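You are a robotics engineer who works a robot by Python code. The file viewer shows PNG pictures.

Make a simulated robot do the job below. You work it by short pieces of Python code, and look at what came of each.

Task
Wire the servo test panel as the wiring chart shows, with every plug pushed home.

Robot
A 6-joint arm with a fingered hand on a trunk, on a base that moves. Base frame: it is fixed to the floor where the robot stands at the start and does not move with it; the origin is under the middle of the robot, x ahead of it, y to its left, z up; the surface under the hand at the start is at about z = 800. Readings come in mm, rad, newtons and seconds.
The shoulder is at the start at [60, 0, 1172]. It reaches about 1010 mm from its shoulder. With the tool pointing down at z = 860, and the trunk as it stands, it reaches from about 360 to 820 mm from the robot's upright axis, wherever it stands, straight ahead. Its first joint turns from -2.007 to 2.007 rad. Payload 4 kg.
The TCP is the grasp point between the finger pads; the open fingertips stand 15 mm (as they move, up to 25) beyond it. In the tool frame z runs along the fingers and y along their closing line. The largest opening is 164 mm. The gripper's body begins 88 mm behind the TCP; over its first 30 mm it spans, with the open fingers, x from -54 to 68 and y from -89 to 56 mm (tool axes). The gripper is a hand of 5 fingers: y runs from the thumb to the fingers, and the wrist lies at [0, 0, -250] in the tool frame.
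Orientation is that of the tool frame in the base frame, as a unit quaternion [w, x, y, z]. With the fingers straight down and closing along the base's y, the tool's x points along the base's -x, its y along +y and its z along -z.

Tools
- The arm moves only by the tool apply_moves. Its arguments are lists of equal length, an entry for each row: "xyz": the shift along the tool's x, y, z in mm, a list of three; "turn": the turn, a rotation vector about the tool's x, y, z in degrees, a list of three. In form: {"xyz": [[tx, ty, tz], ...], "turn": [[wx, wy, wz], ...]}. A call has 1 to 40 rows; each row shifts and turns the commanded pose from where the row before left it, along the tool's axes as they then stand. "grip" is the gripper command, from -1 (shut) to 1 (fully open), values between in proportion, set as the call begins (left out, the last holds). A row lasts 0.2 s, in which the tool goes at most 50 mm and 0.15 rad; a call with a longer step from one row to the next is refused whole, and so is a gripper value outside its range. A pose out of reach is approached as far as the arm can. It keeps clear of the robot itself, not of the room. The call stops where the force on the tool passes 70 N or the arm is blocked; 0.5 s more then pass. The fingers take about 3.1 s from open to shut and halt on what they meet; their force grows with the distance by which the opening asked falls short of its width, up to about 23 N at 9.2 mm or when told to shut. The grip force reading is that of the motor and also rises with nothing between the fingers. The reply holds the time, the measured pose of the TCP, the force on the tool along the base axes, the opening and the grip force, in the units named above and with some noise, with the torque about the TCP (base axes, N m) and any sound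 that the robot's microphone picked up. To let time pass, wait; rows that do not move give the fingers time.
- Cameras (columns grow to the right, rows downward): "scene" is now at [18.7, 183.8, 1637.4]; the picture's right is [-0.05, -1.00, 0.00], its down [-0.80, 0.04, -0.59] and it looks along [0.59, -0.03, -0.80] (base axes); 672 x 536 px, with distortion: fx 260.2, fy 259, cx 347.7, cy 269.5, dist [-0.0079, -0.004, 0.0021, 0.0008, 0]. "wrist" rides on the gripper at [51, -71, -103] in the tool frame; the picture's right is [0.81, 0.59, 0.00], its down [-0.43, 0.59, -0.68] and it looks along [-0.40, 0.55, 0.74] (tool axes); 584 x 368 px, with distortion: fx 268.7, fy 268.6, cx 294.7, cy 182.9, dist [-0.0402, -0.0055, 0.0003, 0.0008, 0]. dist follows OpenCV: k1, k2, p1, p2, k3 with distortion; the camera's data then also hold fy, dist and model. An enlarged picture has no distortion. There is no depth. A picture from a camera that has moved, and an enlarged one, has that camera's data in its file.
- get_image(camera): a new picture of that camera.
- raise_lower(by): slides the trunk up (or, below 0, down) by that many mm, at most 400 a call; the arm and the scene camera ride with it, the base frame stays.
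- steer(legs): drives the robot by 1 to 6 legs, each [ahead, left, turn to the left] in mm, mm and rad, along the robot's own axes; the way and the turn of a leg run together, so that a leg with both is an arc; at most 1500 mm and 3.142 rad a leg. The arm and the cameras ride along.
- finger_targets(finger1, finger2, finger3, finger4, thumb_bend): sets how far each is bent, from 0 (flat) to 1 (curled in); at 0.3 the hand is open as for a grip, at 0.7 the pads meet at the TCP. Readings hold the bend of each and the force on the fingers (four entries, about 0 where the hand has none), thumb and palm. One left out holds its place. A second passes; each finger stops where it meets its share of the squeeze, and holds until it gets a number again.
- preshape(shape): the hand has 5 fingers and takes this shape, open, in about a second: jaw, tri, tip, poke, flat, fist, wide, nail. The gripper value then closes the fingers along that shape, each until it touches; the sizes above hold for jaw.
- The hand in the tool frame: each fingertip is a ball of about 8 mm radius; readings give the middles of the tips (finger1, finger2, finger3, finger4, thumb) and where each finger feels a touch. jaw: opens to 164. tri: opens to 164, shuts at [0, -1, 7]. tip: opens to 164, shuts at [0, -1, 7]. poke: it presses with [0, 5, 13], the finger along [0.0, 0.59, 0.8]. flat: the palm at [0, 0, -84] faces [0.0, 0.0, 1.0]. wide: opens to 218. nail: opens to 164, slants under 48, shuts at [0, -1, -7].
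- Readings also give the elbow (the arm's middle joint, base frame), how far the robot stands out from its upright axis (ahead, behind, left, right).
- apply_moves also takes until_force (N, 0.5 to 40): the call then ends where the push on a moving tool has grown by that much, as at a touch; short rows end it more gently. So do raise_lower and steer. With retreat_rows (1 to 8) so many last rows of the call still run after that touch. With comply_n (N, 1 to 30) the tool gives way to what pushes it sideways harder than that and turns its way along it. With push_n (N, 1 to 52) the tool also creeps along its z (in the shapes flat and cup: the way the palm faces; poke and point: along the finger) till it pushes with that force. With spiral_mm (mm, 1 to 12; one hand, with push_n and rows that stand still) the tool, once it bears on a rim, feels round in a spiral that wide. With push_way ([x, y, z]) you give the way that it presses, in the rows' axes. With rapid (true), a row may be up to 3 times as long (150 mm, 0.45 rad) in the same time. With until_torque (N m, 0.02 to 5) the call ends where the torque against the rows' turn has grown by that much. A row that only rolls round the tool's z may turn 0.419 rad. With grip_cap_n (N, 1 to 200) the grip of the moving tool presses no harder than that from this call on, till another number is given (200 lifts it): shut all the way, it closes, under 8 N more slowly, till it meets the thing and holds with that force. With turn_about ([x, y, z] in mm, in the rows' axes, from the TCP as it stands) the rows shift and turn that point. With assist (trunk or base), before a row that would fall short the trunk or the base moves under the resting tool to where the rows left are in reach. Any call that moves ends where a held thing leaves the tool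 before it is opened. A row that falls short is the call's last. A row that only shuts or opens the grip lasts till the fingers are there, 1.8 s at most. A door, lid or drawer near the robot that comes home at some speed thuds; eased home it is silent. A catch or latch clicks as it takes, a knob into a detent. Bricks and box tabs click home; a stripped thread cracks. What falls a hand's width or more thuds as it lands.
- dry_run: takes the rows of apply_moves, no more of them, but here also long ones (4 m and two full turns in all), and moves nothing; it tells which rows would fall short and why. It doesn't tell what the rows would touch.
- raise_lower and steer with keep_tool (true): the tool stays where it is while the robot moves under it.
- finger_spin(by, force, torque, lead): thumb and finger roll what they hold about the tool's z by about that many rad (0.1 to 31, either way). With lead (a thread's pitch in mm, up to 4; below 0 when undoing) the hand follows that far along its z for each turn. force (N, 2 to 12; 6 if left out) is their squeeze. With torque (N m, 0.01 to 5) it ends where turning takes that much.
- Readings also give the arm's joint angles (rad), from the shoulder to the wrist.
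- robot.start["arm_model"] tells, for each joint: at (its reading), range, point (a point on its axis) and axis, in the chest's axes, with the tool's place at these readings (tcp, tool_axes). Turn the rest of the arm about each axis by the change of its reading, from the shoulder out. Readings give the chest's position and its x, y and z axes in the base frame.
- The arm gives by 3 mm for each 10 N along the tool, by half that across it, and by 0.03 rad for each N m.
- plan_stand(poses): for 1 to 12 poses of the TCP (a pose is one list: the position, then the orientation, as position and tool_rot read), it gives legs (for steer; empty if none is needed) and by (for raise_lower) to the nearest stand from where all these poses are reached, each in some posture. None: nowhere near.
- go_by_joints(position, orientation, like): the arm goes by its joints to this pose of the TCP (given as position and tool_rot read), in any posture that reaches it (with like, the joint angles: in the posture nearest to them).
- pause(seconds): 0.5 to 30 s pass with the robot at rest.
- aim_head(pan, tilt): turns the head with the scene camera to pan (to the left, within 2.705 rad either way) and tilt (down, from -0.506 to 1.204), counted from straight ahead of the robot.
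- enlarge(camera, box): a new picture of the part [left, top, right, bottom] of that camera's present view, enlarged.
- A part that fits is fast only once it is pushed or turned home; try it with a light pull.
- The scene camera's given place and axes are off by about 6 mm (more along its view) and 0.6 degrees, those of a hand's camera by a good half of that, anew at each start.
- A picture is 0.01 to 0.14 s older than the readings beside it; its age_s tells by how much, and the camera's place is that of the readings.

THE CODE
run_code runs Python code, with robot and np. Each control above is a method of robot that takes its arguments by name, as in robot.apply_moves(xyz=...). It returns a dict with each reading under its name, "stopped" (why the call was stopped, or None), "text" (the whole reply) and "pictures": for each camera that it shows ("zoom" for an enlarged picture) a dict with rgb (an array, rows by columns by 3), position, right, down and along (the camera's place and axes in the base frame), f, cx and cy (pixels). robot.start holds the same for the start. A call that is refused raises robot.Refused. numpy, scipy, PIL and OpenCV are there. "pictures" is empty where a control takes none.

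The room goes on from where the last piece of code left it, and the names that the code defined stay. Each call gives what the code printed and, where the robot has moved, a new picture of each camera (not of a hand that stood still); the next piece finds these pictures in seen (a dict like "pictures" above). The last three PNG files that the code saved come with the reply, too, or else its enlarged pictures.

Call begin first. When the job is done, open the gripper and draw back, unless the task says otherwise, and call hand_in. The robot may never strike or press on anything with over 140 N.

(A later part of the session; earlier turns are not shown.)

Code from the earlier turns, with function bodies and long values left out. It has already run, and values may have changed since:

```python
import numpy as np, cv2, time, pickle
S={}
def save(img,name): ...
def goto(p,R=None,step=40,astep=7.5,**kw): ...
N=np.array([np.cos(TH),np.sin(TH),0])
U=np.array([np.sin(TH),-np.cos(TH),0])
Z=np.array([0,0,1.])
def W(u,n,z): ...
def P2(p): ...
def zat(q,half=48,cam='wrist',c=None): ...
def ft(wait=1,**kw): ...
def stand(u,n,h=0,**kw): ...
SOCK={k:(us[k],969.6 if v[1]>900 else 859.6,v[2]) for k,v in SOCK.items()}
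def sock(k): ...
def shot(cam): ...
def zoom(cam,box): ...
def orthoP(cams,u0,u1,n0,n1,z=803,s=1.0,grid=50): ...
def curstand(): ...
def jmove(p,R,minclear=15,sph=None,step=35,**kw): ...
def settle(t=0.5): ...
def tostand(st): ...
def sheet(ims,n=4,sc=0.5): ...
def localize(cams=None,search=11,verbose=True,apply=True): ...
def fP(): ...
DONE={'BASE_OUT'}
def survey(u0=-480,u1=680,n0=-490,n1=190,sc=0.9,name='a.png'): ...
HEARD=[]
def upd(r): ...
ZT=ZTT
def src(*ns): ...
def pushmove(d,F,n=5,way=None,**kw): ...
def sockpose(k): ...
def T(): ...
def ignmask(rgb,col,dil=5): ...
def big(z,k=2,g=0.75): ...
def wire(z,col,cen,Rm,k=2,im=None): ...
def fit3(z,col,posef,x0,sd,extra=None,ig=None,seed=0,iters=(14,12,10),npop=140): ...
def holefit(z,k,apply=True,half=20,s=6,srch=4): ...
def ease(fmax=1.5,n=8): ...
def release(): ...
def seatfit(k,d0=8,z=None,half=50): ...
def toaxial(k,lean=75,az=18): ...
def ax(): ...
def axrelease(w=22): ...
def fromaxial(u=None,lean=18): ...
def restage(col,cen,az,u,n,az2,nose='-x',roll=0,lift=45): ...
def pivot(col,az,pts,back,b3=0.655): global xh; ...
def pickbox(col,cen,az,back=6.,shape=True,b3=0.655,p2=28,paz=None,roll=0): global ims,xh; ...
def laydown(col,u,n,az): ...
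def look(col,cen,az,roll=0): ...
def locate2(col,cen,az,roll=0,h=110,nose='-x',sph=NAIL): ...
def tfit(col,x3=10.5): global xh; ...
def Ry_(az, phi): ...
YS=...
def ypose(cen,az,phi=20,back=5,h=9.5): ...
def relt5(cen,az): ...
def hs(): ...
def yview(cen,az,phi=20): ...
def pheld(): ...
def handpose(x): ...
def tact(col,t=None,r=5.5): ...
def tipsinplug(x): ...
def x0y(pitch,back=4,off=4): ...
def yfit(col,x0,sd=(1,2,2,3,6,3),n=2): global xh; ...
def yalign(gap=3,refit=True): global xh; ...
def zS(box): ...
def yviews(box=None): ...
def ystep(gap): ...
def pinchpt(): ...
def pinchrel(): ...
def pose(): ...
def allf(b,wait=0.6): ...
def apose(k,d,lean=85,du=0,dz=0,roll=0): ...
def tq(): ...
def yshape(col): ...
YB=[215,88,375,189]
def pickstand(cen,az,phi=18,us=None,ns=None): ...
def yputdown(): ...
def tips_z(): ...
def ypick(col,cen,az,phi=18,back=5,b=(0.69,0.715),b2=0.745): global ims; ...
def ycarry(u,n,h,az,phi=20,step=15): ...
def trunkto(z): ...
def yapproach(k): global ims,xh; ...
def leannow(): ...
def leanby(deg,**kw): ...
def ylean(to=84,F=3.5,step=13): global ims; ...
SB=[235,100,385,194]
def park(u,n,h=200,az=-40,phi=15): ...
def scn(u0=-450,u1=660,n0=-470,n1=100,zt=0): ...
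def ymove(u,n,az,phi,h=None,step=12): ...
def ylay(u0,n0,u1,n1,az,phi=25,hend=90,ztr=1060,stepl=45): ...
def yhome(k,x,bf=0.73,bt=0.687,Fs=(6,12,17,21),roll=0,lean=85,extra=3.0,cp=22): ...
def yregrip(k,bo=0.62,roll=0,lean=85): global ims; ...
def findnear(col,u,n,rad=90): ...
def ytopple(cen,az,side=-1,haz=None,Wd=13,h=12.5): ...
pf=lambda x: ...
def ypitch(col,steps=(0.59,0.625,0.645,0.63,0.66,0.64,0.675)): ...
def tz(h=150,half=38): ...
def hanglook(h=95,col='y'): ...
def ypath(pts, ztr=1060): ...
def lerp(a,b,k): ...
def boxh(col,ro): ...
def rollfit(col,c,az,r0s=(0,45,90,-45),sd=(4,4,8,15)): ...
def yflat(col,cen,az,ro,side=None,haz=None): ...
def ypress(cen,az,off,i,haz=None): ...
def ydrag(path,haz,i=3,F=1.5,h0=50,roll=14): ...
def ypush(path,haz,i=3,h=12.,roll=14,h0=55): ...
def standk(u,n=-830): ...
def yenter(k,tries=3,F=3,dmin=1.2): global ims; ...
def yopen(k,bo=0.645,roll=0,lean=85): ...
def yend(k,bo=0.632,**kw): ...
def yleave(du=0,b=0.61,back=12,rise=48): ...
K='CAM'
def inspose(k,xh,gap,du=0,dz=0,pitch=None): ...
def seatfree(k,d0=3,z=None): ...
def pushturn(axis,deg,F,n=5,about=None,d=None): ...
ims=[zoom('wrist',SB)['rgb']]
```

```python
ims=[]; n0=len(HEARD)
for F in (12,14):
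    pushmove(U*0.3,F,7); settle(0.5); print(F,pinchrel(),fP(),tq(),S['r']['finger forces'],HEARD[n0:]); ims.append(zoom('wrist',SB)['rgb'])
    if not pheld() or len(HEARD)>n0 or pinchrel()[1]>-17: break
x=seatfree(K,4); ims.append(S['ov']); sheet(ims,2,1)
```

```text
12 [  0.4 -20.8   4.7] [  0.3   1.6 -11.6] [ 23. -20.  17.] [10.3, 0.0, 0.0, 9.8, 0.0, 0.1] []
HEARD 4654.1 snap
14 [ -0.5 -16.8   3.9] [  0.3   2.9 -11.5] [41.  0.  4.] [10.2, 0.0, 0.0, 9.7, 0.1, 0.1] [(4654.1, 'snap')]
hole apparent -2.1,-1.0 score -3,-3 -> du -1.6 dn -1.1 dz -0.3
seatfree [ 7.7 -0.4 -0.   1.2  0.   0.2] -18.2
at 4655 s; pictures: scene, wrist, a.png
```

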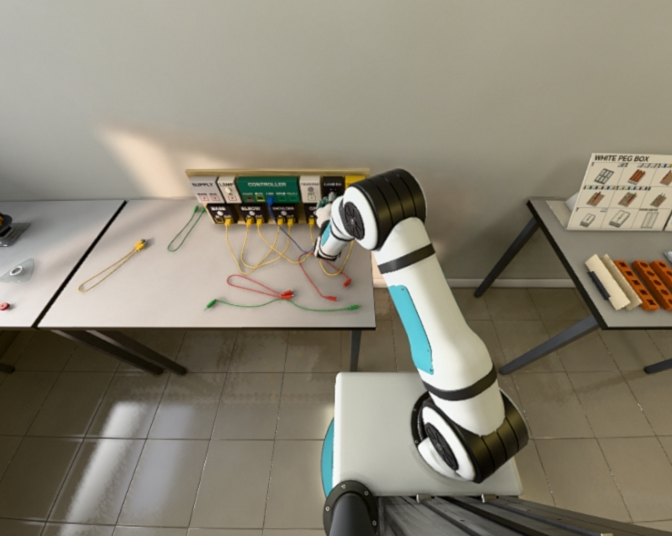

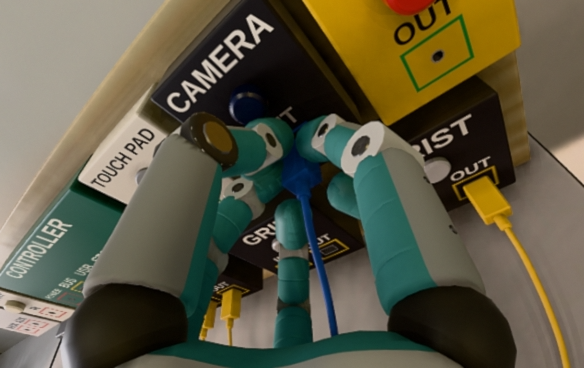

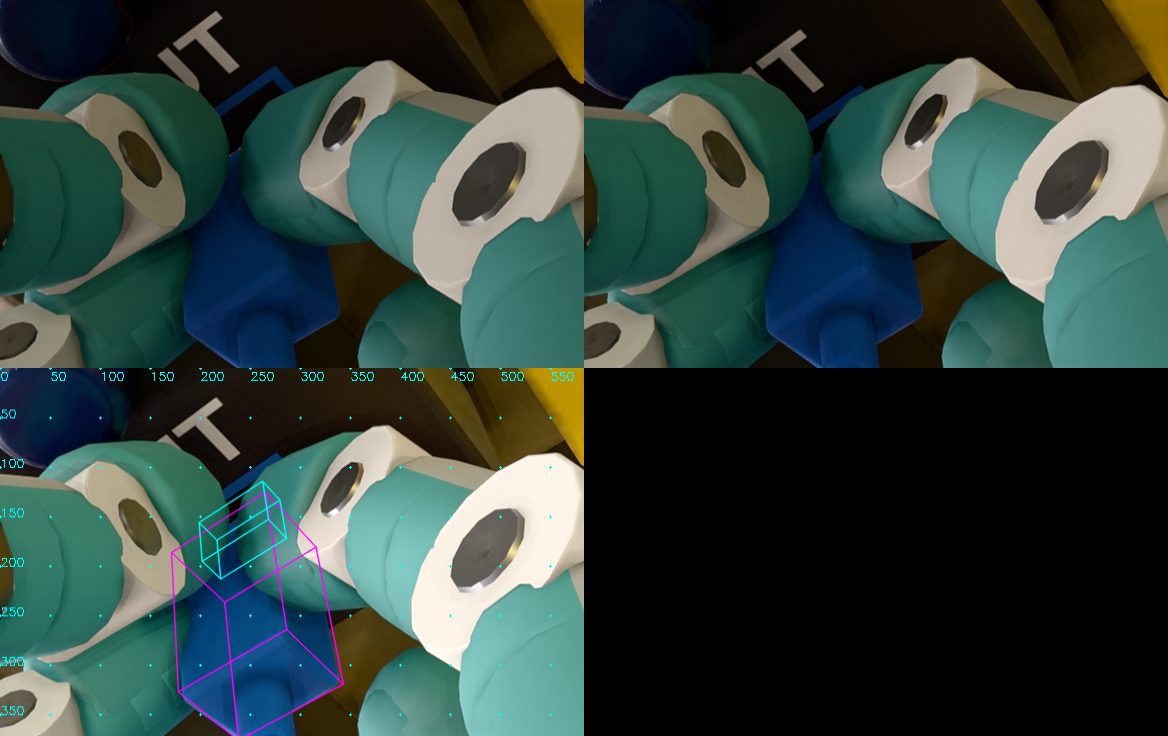

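```python
pushmove(Z*1.0,12,5); settle(0.5); print(pinchrel(),fP(),S['r']['finger forces'])
DONE.add(K); ims=[]
pushmove(Z*0,1,6); settle(0.5)
ft(finger1=0.632,finger4=0.632,thumb_bend=0.632,wait=0.6); print('open',S['r']['finger forces'],fP())
p,R=apose(K,41,85); r=goto(p,R,step=3,until_force=3); print(r['stopped'])
ft(thumb_bend=0.58,finger1=0.62,finger4=0.62,wait=0.5)
localize(); z=zS(SB); x=seatfit(K,8.5,z=z); S['np']=0
sheet([big(z,1),S['ov']],2,1)
```

```text
[ -0.9 -15.3   5.4] [  0.1   1.1 -11.8] [10.1, 0.0, 0.0, 9.9, 0.0, 0.1]
open [0.1, 0.0, 0.0, 0.0, 3.0, 0.0] [ 0.2 -2.7 -2.8]
None
loc ['SW'] du,dn,dz,dth [-0.385 -1.156 -0.01   0.   ] sd [0.32 1.33 0.69] res 0.0
hole apparent 0.8,0.6 score 36,50 -> du 0.5 dn 0.7 dz 0.2
seat [ 9.   0.6 -0.5 -0.1 -0.2  0. ] -47.4 of 9.3
at 4664 s; pictures: scene, wrist, a.png
```

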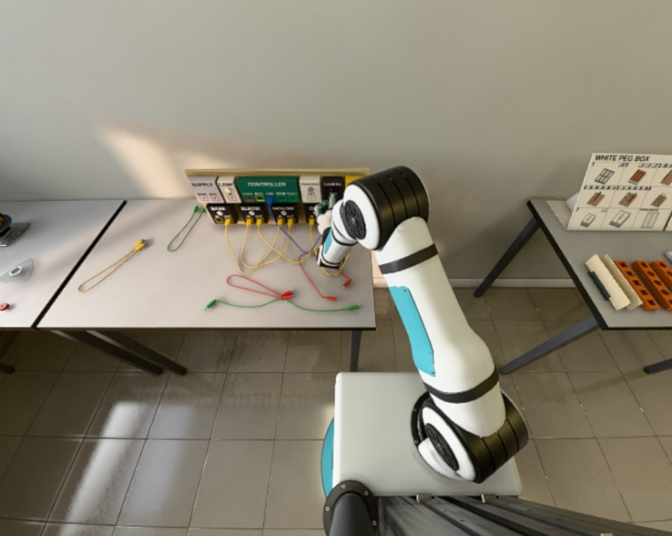

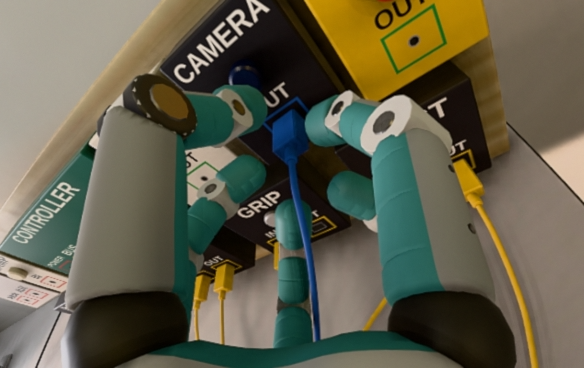

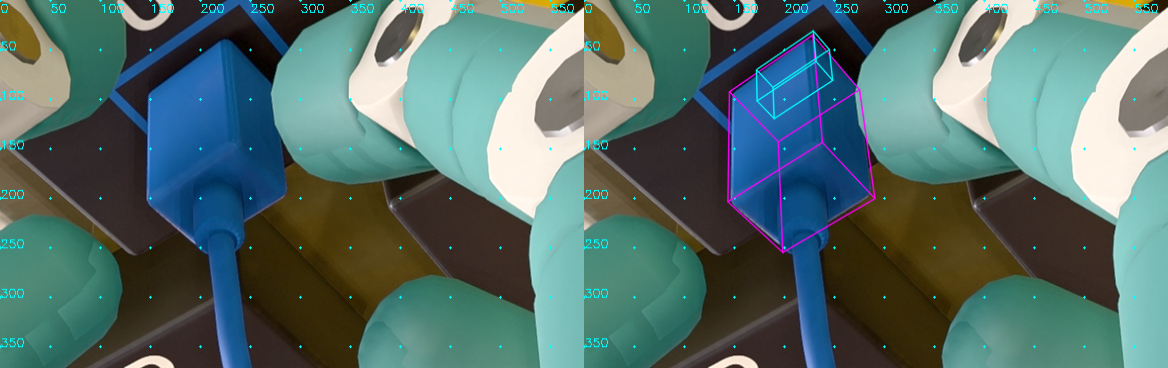

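```python
print(yleave(du=-4))
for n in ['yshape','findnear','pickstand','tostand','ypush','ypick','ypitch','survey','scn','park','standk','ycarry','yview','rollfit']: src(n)
```

```text
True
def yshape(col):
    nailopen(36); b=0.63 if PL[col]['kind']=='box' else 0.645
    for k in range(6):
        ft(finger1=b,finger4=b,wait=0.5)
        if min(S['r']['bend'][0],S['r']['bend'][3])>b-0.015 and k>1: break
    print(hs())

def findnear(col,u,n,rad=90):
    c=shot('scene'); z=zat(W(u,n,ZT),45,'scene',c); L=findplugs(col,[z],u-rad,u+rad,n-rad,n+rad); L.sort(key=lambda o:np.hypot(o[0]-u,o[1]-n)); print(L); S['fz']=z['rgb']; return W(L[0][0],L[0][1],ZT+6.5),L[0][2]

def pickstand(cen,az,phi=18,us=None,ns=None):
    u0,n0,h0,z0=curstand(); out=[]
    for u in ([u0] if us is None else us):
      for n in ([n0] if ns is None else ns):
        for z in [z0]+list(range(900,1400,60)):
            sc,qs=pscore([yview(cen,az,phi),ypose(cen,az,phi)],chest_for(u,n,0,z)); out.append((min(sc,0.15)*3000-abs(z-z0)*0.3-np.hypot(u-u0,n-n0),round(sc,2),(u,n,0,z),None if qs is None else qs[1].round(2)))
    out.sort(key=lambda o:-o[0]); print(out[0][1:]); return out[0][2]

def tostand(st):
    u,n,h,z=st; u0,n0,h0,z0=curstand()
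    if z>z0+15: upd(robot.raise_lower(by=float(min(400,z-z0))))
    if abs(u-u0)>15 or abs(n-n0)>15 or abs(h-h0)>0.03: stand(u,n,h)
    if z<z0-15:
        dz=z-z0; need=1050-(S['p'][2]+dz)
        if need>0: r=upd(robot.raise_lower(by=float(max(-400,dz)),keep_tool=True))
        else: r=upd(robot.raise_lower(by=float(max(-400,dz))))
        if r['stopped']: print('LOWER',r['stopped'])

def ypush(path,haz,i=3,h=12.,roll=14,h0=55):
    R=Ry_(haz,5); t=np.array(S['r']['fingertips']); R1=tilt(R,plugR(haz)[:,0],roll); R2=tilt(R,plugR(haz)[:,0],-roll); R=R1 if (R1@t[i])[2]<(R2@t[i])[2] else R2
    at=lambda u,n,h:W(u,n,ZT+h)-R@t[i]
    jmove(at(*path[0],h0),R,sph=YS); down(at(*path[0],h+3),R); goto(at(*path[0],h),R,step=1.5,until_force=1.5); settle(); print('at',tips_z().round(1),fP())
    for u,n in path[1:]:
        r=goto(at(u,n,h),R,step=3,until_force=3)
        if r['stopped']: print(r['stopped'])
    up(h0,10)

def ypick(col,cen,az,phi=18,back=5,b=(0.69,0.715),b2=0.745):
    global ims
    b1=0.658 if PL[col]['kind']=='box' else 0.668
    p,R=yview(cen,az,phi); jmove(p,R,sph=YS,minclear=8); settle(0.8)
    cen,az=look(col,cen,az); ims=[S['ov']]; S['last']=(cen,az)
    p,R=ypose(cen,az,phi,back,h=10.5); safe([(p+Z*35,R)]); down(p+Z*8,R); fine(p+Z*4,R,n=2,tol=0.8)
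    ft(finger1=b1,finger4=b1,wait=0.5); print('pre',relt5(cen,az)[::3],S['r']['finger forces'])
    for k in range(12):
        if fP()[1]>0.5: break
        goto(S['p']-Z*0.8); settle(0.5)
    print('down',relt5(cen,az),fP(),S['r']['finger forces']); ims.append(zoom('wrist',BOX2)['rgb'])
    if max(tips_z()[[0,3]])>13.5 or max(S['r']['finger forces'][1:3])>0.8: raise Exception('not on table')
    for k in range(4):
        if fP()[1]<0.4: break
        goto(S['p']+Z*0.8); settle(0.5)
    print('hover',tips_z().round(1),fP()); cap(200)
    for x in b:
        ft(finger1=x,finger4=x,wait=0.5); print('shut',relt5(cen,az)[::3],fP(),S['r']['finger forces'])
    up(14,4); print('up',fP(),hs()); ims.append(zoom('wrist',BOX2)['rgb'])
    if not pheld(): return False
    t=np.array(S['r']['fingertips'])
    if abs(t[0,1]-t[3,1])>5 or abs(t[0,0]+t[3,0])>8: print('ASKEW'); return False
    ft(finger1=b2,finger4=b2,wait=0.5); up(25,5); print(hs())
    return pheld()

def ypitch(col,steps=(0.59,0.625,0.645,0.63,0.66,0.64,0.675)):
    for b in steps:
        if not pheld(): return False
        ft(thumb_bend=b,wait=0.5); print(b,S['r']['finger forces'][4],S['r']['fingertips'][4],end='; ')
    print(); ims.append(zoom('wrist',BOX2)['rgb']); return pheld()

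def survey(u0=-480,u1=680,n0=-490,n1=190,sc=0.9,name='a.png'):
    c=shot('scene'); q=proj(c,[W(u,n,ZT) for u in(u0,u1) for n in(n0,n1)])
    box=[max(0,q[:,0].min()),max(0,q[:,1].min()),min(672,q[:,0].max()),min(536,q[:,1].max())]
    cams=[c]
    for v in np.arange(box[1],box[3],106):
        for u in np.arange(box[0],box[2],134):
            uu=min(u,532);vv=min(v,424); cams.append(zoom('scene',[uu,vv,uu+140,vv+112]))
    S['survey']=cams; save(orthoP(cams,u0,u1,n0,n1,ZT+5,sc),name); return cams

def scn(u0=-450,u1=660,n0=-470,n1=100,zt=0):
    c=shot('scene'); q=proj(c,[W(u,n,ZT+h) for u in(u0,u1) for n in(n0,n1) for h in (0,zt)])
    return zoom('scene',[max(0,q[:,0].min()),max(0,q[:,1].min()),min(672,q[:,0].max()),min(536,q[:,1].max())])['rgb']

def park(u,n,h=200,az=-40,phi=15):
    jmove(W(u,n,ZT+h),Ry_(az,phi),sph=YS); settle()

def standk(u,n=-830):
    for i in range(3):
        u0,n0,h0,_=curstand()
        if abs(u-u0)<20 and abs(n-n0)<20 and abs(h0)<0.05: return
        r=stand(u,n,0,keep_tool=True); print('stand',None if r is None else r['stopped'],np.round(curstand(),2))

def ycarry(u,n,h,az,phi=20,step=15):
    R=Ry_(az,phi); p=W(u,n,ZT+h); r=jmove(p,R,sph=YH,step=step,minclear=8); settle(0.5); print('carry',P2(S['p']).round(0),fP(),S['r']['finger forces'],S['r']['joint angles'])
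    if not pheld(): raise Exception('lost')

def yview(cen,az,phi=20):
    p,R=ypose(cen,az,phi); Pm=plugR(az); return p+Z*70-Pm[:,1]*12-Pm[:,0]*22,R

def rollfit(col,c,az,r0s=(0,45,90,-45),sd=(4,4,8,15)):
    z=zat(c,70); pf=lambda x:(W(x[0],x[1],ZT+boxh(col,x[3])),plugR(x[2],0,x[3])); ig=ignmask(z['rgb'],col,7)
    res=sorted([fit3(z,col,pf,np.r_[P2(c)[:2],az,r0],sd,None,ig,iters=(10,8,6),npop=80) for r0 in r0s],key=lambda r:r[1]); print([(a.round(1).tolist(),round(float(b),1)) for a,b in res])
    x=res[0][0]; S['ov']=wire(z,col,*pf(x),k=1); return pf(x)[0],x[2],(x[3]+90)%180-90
at 4674 s; pictures: scene, wrist
```

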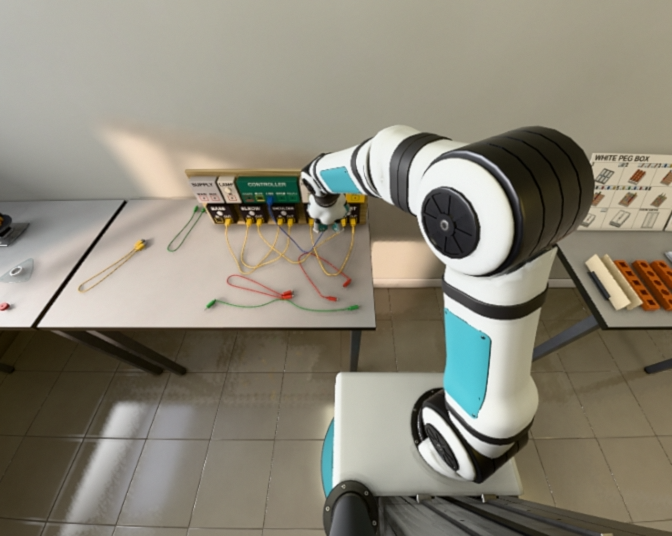

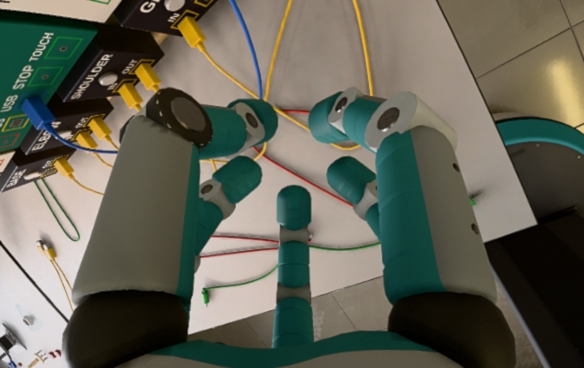

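```python
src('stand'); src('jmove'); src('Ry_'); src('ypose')
park(480,-330,230,az=-25,phi=15); yshape('y')
r=stand(0,-830,0); print(None if r is None else r['stopped'],curstand(),P2(S['p']))
survey(-480,300,-490,190,sc=1.3)
```

```text
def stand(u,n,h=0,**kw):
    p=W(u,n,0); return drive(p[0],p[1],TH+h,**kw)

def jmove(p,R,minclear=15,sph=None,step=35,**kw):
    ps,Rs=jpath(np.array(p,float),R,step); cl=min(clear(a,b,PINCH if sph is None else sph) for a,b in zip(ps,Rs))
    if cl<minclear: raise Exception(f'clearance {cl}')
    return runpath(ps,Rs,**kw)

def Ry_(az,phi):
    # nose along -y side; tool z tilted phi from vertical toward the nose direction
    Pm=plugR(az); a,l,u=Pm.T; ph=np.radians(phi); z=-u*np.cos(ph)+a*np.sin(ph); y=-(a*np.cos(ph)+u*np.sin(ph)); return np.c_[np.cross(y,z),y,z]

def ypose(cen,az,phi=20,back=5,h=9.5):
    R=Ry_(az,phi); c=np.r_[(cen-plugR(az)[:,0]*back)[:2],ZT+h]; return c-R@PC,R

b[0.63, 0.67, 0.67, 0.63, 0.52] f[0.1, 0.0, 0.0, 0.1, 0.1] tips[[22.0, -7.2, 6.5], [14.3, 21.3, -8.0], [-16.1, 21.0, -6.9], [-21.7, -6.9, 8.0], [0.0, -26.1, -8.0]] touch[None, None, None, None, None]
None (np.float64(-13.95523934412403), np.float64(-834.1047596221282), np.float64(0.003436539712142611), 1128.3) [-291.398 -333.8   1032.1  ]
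at 4693 s; pictures: scene, wrist, a.png
```

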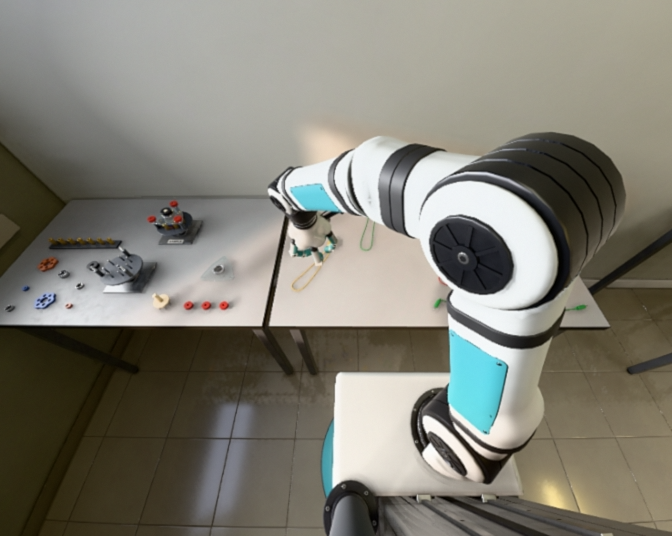

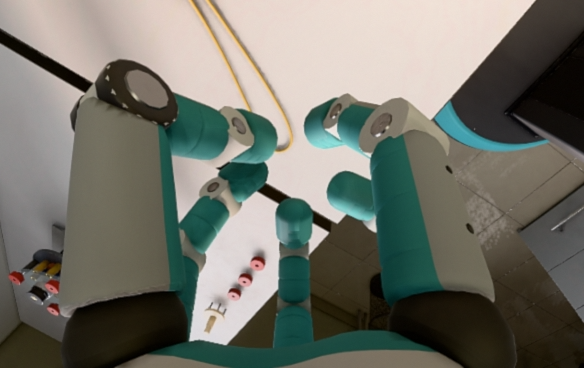

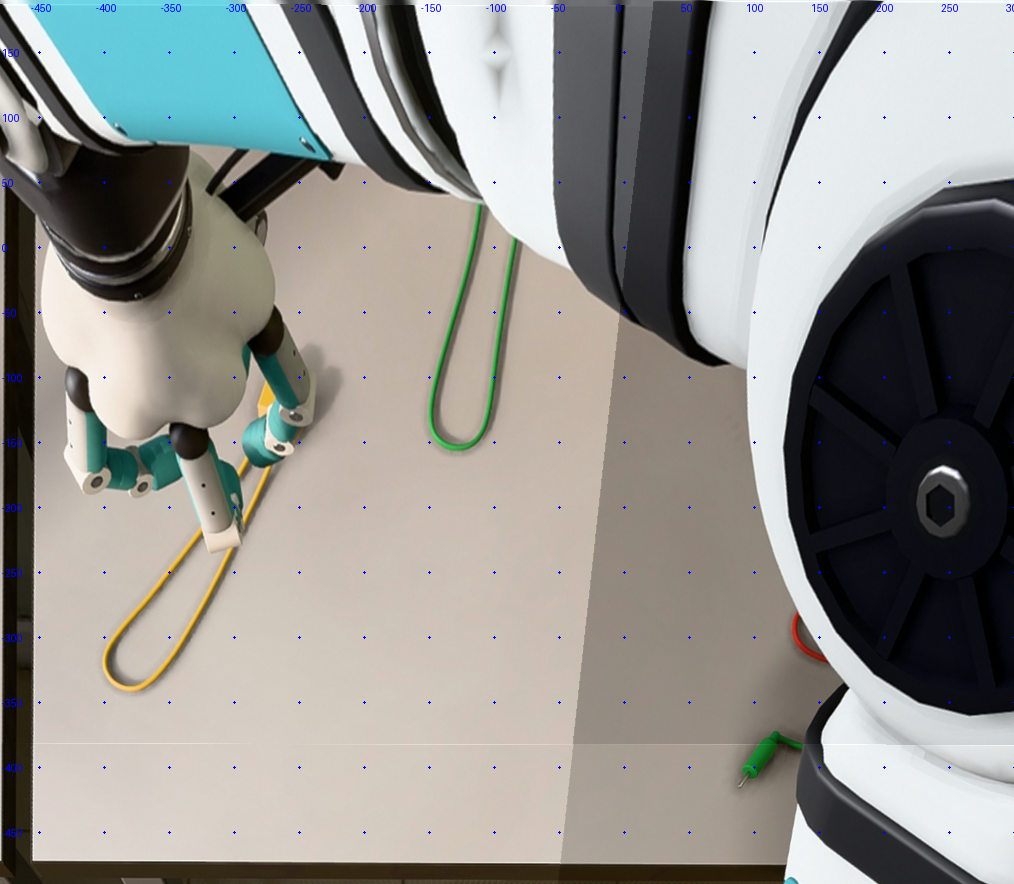

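```python
cen=W(-258,-125,ZT+6.5); az=-20
st=pickstand(cen,az,us=[-14,50,100]); tostand(st)
p,R=yview(cen,az,18); jmove(p+Z*15,R,sph=YS,minclear=8); settle(0.8)
z=zat(cen,70); save(orthoP([z],-320,-190,-200,-70,ZT+8,6),'b.png'); save(big(z,2),'a.png')
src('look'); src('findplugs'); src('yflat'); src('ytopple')
```

```text
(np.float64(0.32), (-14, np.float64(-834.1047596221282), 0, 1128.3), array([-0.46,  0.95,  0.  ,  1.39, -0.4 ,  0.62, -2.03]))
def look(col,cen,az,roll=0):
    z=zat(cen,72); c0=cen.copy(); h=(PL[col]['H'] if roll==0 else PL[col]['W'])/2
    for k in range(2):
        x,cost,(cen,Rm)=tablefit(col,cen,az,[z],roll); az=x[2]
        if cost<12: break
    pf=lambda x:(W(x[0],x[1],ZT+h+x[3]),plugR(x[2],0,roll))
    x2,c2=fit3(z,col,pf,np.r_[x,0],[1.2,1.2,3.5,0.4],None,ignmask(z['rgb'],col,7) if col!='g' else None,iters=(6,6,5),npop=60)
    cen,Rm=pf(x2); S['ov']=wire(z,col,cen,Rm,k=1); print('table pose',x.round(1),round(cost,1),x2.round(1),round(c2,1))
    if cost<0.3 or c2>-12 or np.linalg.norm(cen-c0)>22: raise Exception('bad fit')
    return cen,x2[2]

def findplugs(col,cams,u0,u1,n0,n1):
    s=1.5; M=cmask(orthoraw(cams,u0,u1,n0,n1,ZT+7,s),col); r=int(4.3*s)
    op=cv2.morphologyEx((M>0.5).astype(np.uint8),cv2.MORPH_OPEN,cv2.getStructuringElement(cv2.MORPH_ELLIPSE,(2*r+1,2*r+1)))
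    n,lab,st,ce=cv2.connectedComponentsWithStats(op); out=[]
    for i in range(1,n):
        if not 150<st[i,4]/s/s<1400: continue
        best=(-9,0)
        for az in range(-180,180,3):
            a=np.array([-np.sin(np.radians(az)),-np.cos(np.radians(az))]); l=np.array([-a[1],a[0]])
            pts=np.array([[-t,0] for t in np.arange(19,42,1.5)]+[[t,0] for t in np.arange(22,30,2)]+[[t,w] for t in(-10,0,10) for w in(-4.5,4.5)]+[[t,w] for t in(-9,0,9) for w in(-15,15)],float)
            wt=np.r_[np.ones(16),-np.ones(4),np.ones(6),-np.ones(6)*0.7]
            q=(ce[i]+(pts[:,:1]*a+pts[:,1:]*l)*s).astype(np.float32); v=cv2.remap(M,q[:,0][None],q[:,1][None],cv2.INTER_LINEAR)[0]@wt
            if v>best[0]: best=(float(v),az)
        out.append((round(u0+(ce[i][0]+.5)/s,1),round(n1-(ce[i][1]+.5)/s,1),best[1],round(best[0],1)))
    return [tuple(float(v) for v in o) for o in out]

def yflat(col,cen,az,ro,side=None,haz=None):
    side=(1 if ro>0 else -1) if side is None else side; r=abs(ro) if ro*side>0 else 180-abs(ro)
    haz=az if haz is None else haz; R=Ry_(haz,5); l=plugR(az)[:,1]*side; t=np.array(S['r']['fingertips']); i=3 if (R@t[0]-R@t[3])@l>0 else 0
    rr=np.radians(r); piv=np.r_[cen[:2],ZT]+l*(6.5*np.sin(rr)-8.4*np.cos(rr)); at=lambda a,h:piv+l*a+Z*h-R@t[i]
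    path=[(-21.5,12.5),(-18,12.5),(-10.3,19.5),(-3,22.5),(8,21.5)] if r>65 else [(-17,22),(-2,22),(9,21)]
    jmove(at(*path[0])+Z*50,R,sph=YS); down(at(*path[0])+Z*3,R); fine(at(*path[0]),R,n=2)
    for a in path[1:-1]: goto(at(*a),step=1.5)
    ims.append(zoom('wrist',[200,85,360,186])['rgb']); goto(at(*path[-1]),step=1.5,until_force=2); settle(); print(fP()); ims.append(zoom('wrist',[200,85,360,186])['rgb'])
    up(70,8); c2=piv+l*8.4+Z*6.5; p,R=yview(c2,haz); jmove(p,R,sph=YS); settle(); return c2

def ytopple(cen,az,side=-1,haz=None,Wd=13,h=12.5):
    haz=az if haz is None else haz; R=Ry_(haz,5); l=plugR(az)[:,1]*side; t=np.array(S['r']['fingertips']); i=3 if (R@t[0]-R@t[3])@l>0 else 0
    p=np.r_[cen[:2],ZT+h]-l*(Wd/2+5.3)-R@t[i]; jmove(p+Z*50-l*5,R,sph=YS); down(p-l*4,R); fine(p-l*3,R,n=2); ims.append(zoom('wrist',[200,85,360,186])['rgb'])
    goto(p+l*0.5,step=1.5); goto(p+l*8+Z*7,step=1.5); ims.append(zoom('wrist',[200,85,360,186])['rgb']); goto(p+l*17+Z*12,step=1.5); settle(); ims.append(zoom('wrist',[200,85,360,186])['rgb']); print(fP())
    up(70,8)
at 4696 s; pictures: scene, wrist, b.png, a.png
```

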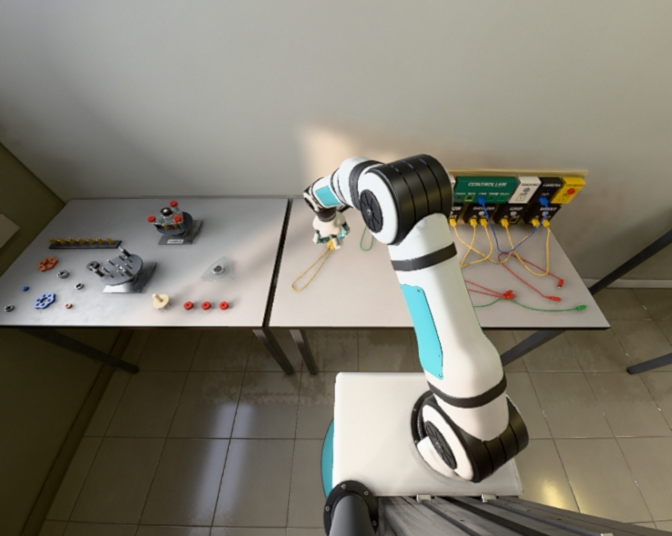

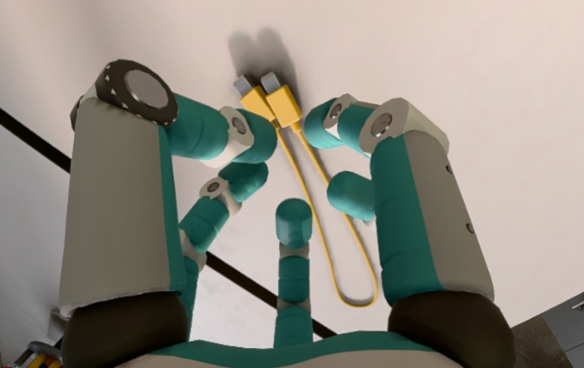

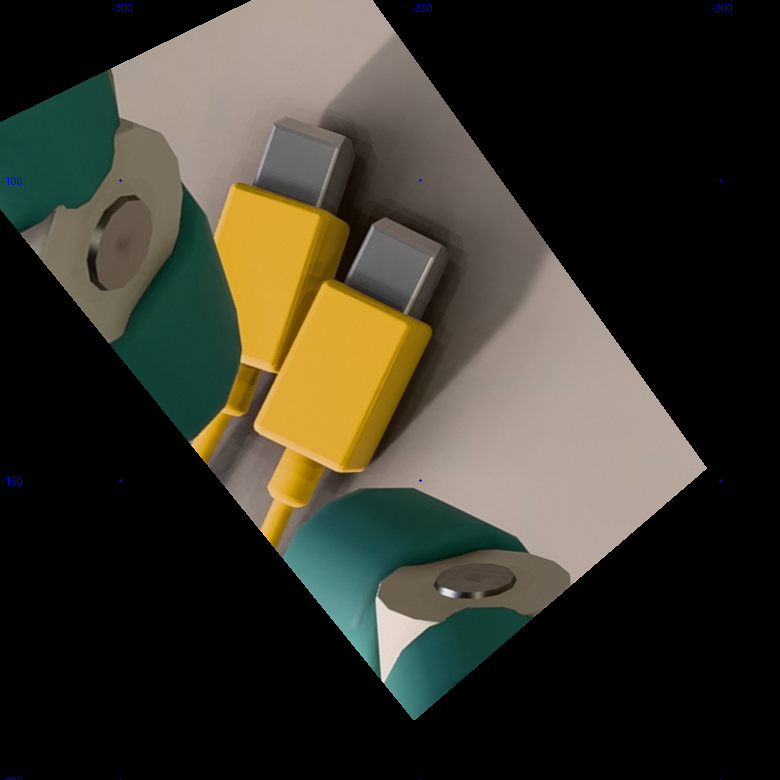

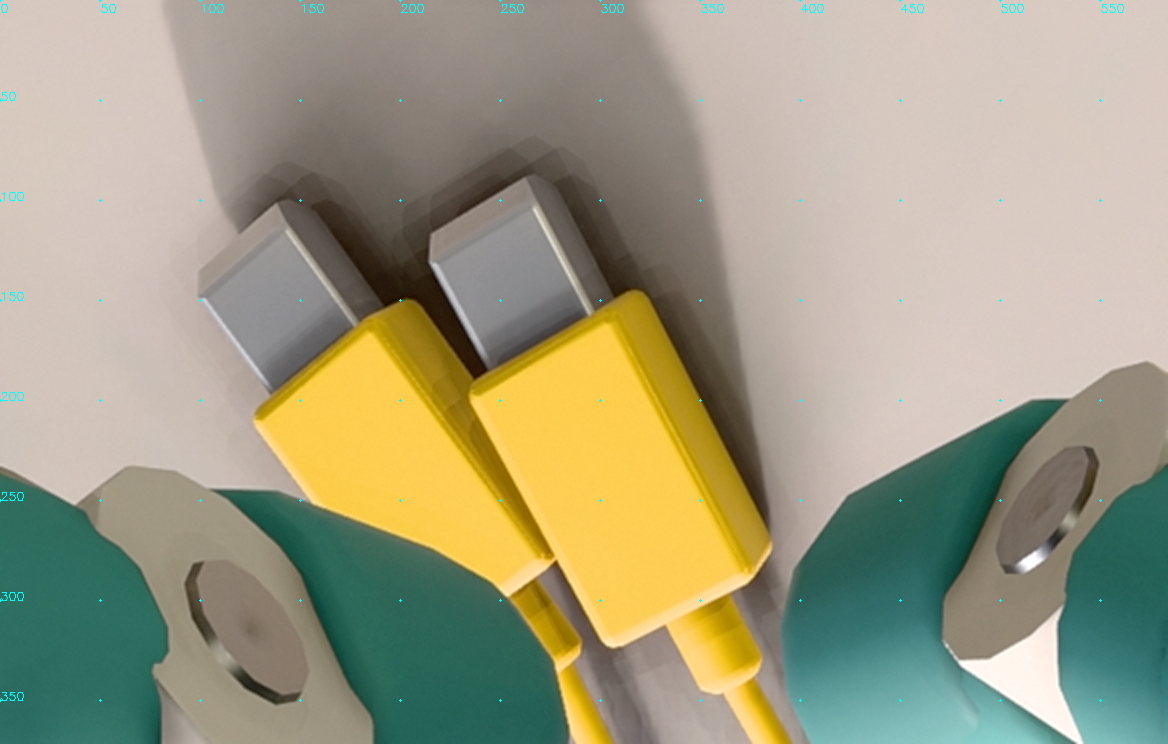

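```python
ypush([(-247,-91),(-262,-98),(-276,-107),(-305,-122)],-20,i=3)
cen=W(-268,-130,ZT+6.5)
p,R=yview(cen,-20,18); jmove(p+Z*25,R,sph=YS,minclear=8); settle(0.8)
z=zat(cen,100); save(orthoP([shot('wrist'),z],-350,-190,-210,-50,ZT+8,5),'b.png')
```

```text
at [24.1 33.8 25.5 12.2 34.5] [ 0.2 -0.2  0.3]
at 4711 s; pictures: scene, wrist, b.png
```

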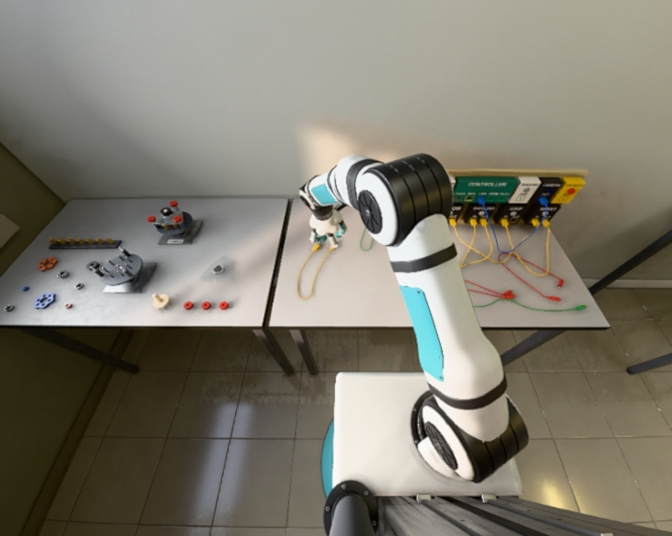

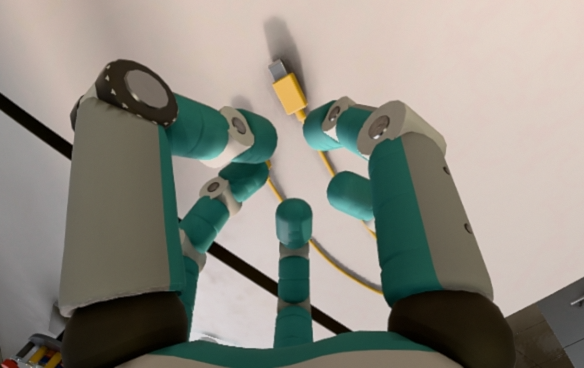

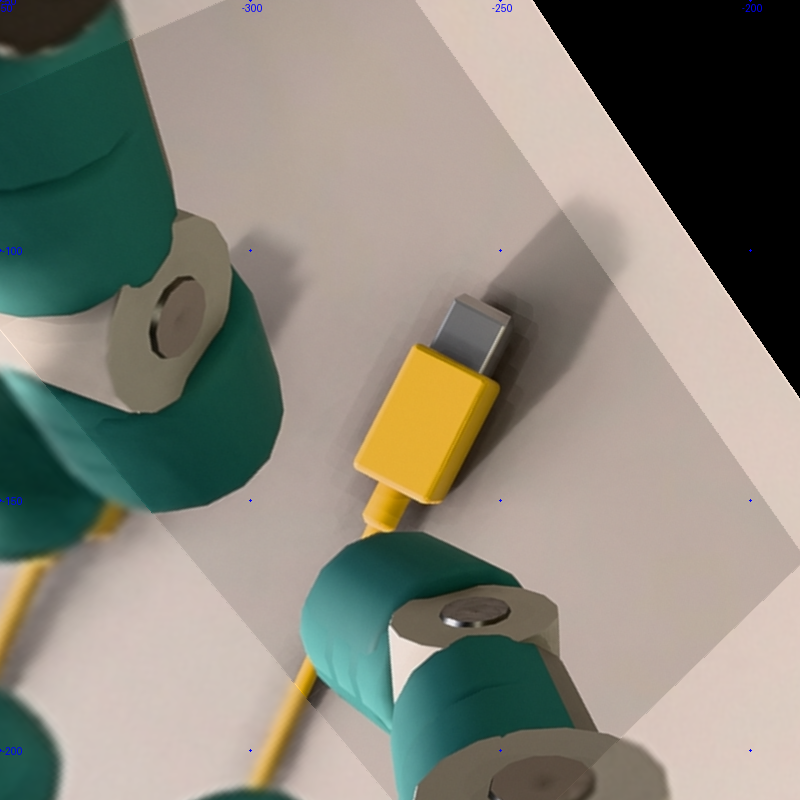

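```python
K='BASE_IN'; S['np']=0; S['roll']=0; S['holding']=True
ok=ypick('y',W(-264,-135,ZT+6.5),-27)
print(ok)
if ok:
    ok=ypitch('y'); ims.append(yfit('y',x0y(40,5,4)))
sheet(ims,2,1)
```

```text
table pose [-265.  -133.8  -27.7] 7.3 [-265.5 -133.8  -27.    -0.2] -54.1
pre [[-3.9, -18.6, 12.4], [-4.3, 16.0, 11.6]] [0.0, 0.0, 0.0, 0.1, 0.1, 0.1]
down [[-7.2, -16.2, 11.0], [-35.6, -14.1, 15.9], [-35.0, 16.3, 15.0], [-5.2, 17.9, 10.6], [9.5, 0.2, 30.6]] [0.  0.9 0.3] [0.0, 0.0, 0.1, 1.0, 0.0, 0.0]
hover [11.9 16.4 15.5 11.2 31.1] [-0.   0.1 -0.4]
shut [[-5.8, -14.3, 9.9], [-6.5, 13.5, 9.4]] [ 0.1  5.2 -1.1] [6.8, 0.0, 0.0, 7.8, 0.0, 0.0]
shut [[-4.9, -14.2, 10.5], [-6.1, 13.4, 10.7]] [0.5 5.  0.3] [10.8, 0.0, 0.0, 7.0, 0.1, 0.1]
up [ 0.2 -0.3  0.2] b[0.66, 0.67, 0.67, 0.66, 0.52] f[6.3, 0.1, 0.0, 6.3, 0.1] tips[[15.2, -1.6, 9.4], [14.3, 21.3, -8.0], [-16.1, 21.0, -6.9], [-14.1, -3.0, 8.2], [0.0, -26.1, -8.0]] touch[[-6.5, -0.8, -0.8], None, None, [6.3, -0.1, 0.5], None]
b[0.66, 0.67, 0.67, 0.66, 0.52] f[7.7, 0.0, 0.1, 7.6, 0.0] tips[[13.5, -1.6, 8.8], [14.3, 21.3, -8.0], [-16.1, 21.0, -6.9], [-14.3, -2.1, 8.4], [0.0, -26.1, -8.0]] touch[[-4.6, -0.7, 0.3], None, None, [6.4, 0.2, -0.5], None]
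True
0.59 0.0 [0.6, -31.1, 5.8]; 0.625 0.3 [0.0, -24.8, 5.7]; 0.645 0.5 [0.1, -22.4, 6.1]; 0.63 0.7 [-0.7, -22.3, 7.6]; 0.66 1.0 [0.2, -8.8, 3.2]; 0.64 0.1 [0.4, -14.0, 2.8]; 0.675 0.1 [-0.2, -13.6, 7.2]; 
xh [-1.4  1.4 18.5 -4.  43.2  2.3] -10.9 [[-1.4, 1.4, 18.5, -4.0, 43.3, 2.1]] [[-5.5, -12.6, 9.9], [-31.4, -17.7, 6.4], [-32.6, 12.6, 4.6], [-6.1, 9.4, 9.9], [3.3, -0.2, 18.5]]
at 4744 s; pictures: scene, wrist, a.png
```

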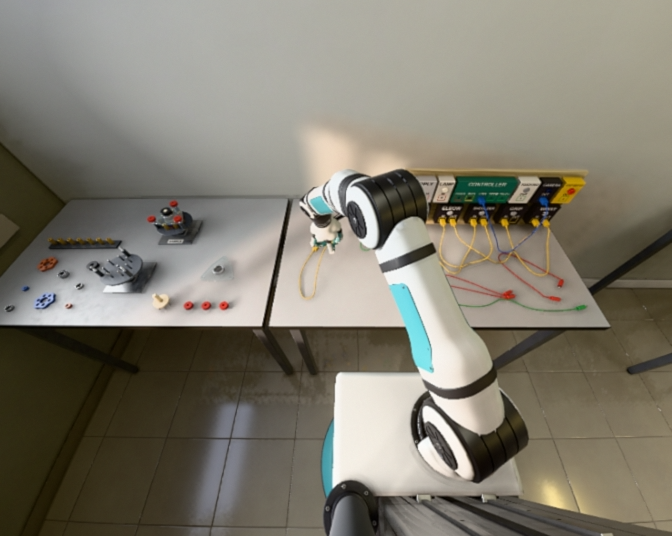

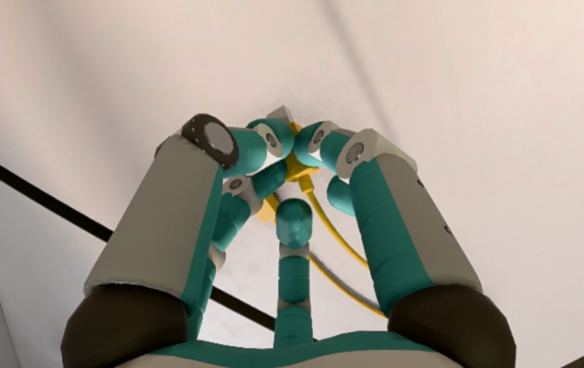

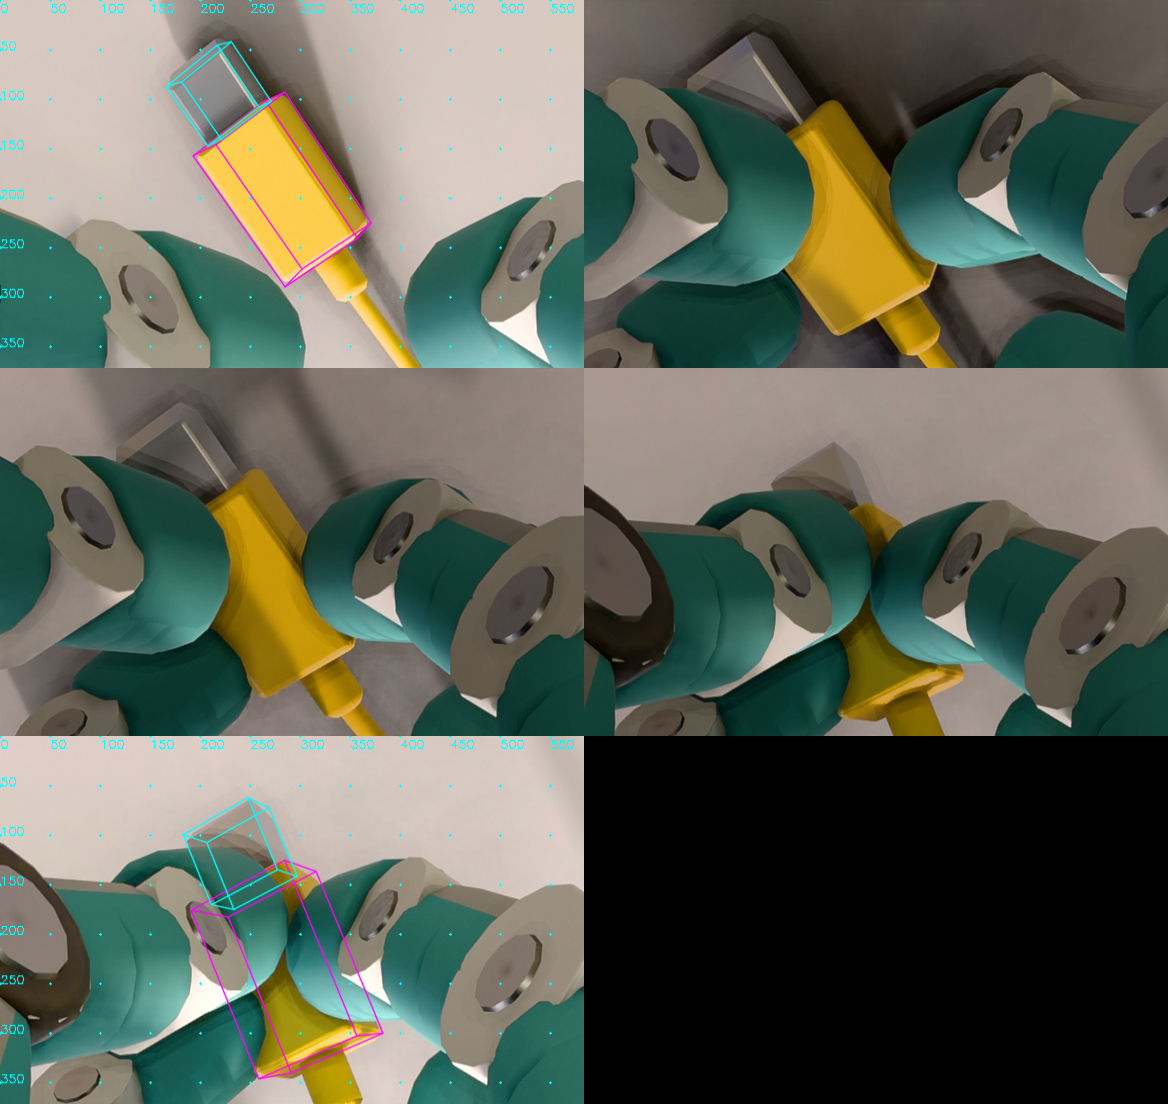

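```python
print(hs(),pheld(),tips_z()); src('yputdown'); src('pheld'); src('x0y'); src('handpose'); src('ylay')
z=zoom('wrist',YB); save(big(z,2),'a.png')
```

```text
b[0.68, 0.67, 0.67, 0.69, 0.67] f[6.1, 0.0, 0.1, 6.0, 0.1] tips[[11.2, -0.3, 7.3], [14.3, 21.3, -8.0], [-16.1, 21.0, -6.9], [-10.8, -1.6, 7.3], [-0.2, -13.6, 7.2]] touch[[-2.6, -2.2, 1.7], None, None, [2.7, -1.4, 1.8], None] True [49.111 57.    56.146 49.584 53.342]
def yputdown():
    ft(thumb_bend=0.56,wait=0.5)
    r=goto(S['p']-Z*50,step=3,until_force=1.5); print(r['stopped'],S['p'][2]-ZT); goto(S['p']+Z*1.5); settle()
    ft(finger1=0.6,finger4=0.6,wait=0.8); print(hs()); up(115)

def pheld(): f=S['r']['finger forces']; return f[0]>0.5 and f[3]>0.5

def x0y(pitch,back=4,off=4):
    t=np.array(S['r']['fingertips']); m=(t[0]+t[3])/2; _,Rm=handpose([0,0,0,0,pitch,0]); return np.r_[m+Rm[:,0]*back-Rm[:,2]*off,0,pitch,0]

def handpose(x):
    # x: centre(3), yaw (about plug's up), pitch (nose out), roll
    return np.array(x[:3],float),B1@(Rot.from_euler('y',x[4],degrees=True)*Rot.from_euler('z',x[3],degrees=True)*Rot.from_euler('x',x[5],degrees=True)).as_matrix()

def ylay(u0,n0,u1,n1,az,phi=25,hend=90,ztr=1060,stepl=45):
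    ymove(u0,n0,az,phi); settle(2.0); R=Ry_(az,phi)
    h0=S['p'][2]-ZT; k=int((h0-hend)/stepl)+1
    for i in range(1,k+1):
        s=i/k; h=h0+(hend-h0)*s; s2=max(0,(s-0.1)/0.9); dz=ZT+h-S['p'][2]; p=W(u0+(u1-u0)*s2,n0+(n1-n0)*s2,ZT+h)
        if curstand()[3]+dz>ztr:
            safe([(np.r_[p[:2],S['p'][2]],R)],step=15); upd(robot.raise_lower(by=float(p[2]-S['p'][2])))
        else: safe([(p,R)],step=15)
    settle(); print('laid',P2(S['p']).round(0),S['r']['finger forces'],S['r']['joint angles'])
at 4744 s; pictures: a.png
```

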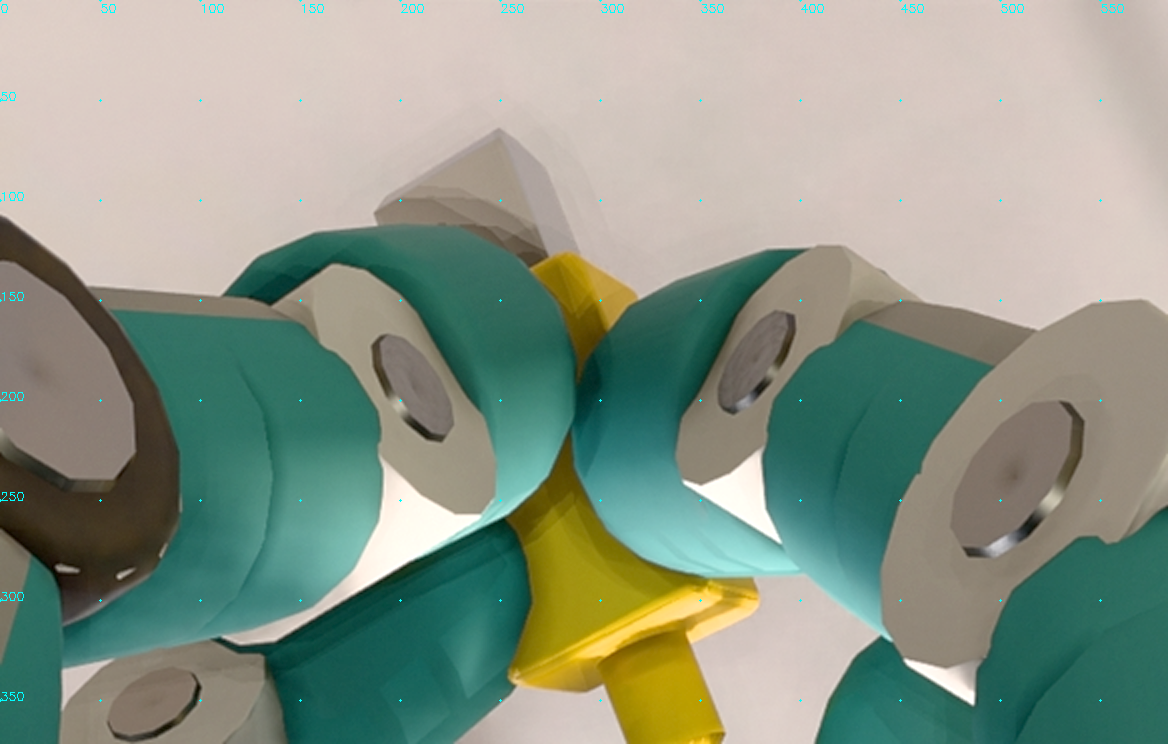

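```python
yputdown(); yshape('y')
cen=W(-265,-135,ZT+6.5); p,R=yview(cen,-27,18); jmove(p+Z*10,R,sph=YS,minclear=8); settle(0.8)
z=zat(cen,100); save(orthoP([shot('wrist'),z],-350,-190,-210,-50,ZT+8,5),'b.png')
```

```text
stopped in row 13: the force on the tool changed by as much as was asked; the commanded pose now lies on the row's line, as far along as the tool got 23.0
b[0.6, 0.67, 0.67, 0.6, 0.56] f[0.0, 0.0, 0.1, 0.0, 0.0] tips[[27.1, -8.2, 6.4], [14.3, 21.3, -8.0], [-16.1, 21.0, -6.9], [-26.6, -9.2, 6.2], [-0.8, -36.9, 5.9]] touch[None, None, None, None, None]
b[0.63, 0.66, 0.67, 0.63, 0.52] f[0.0, 0.0, 0.0, 0.0, 0.0] tips[[21.6, -7.4, 6.0], [15.1, 21.4, -7.2], [-15.3, 20.8, -7.8], [-21.8, -6.7, 7.0], [0.2, -26.7, -7.2]] touch[None, None, None, None, None]
at 4769 s; pictures: scene, wrist, b.png
```

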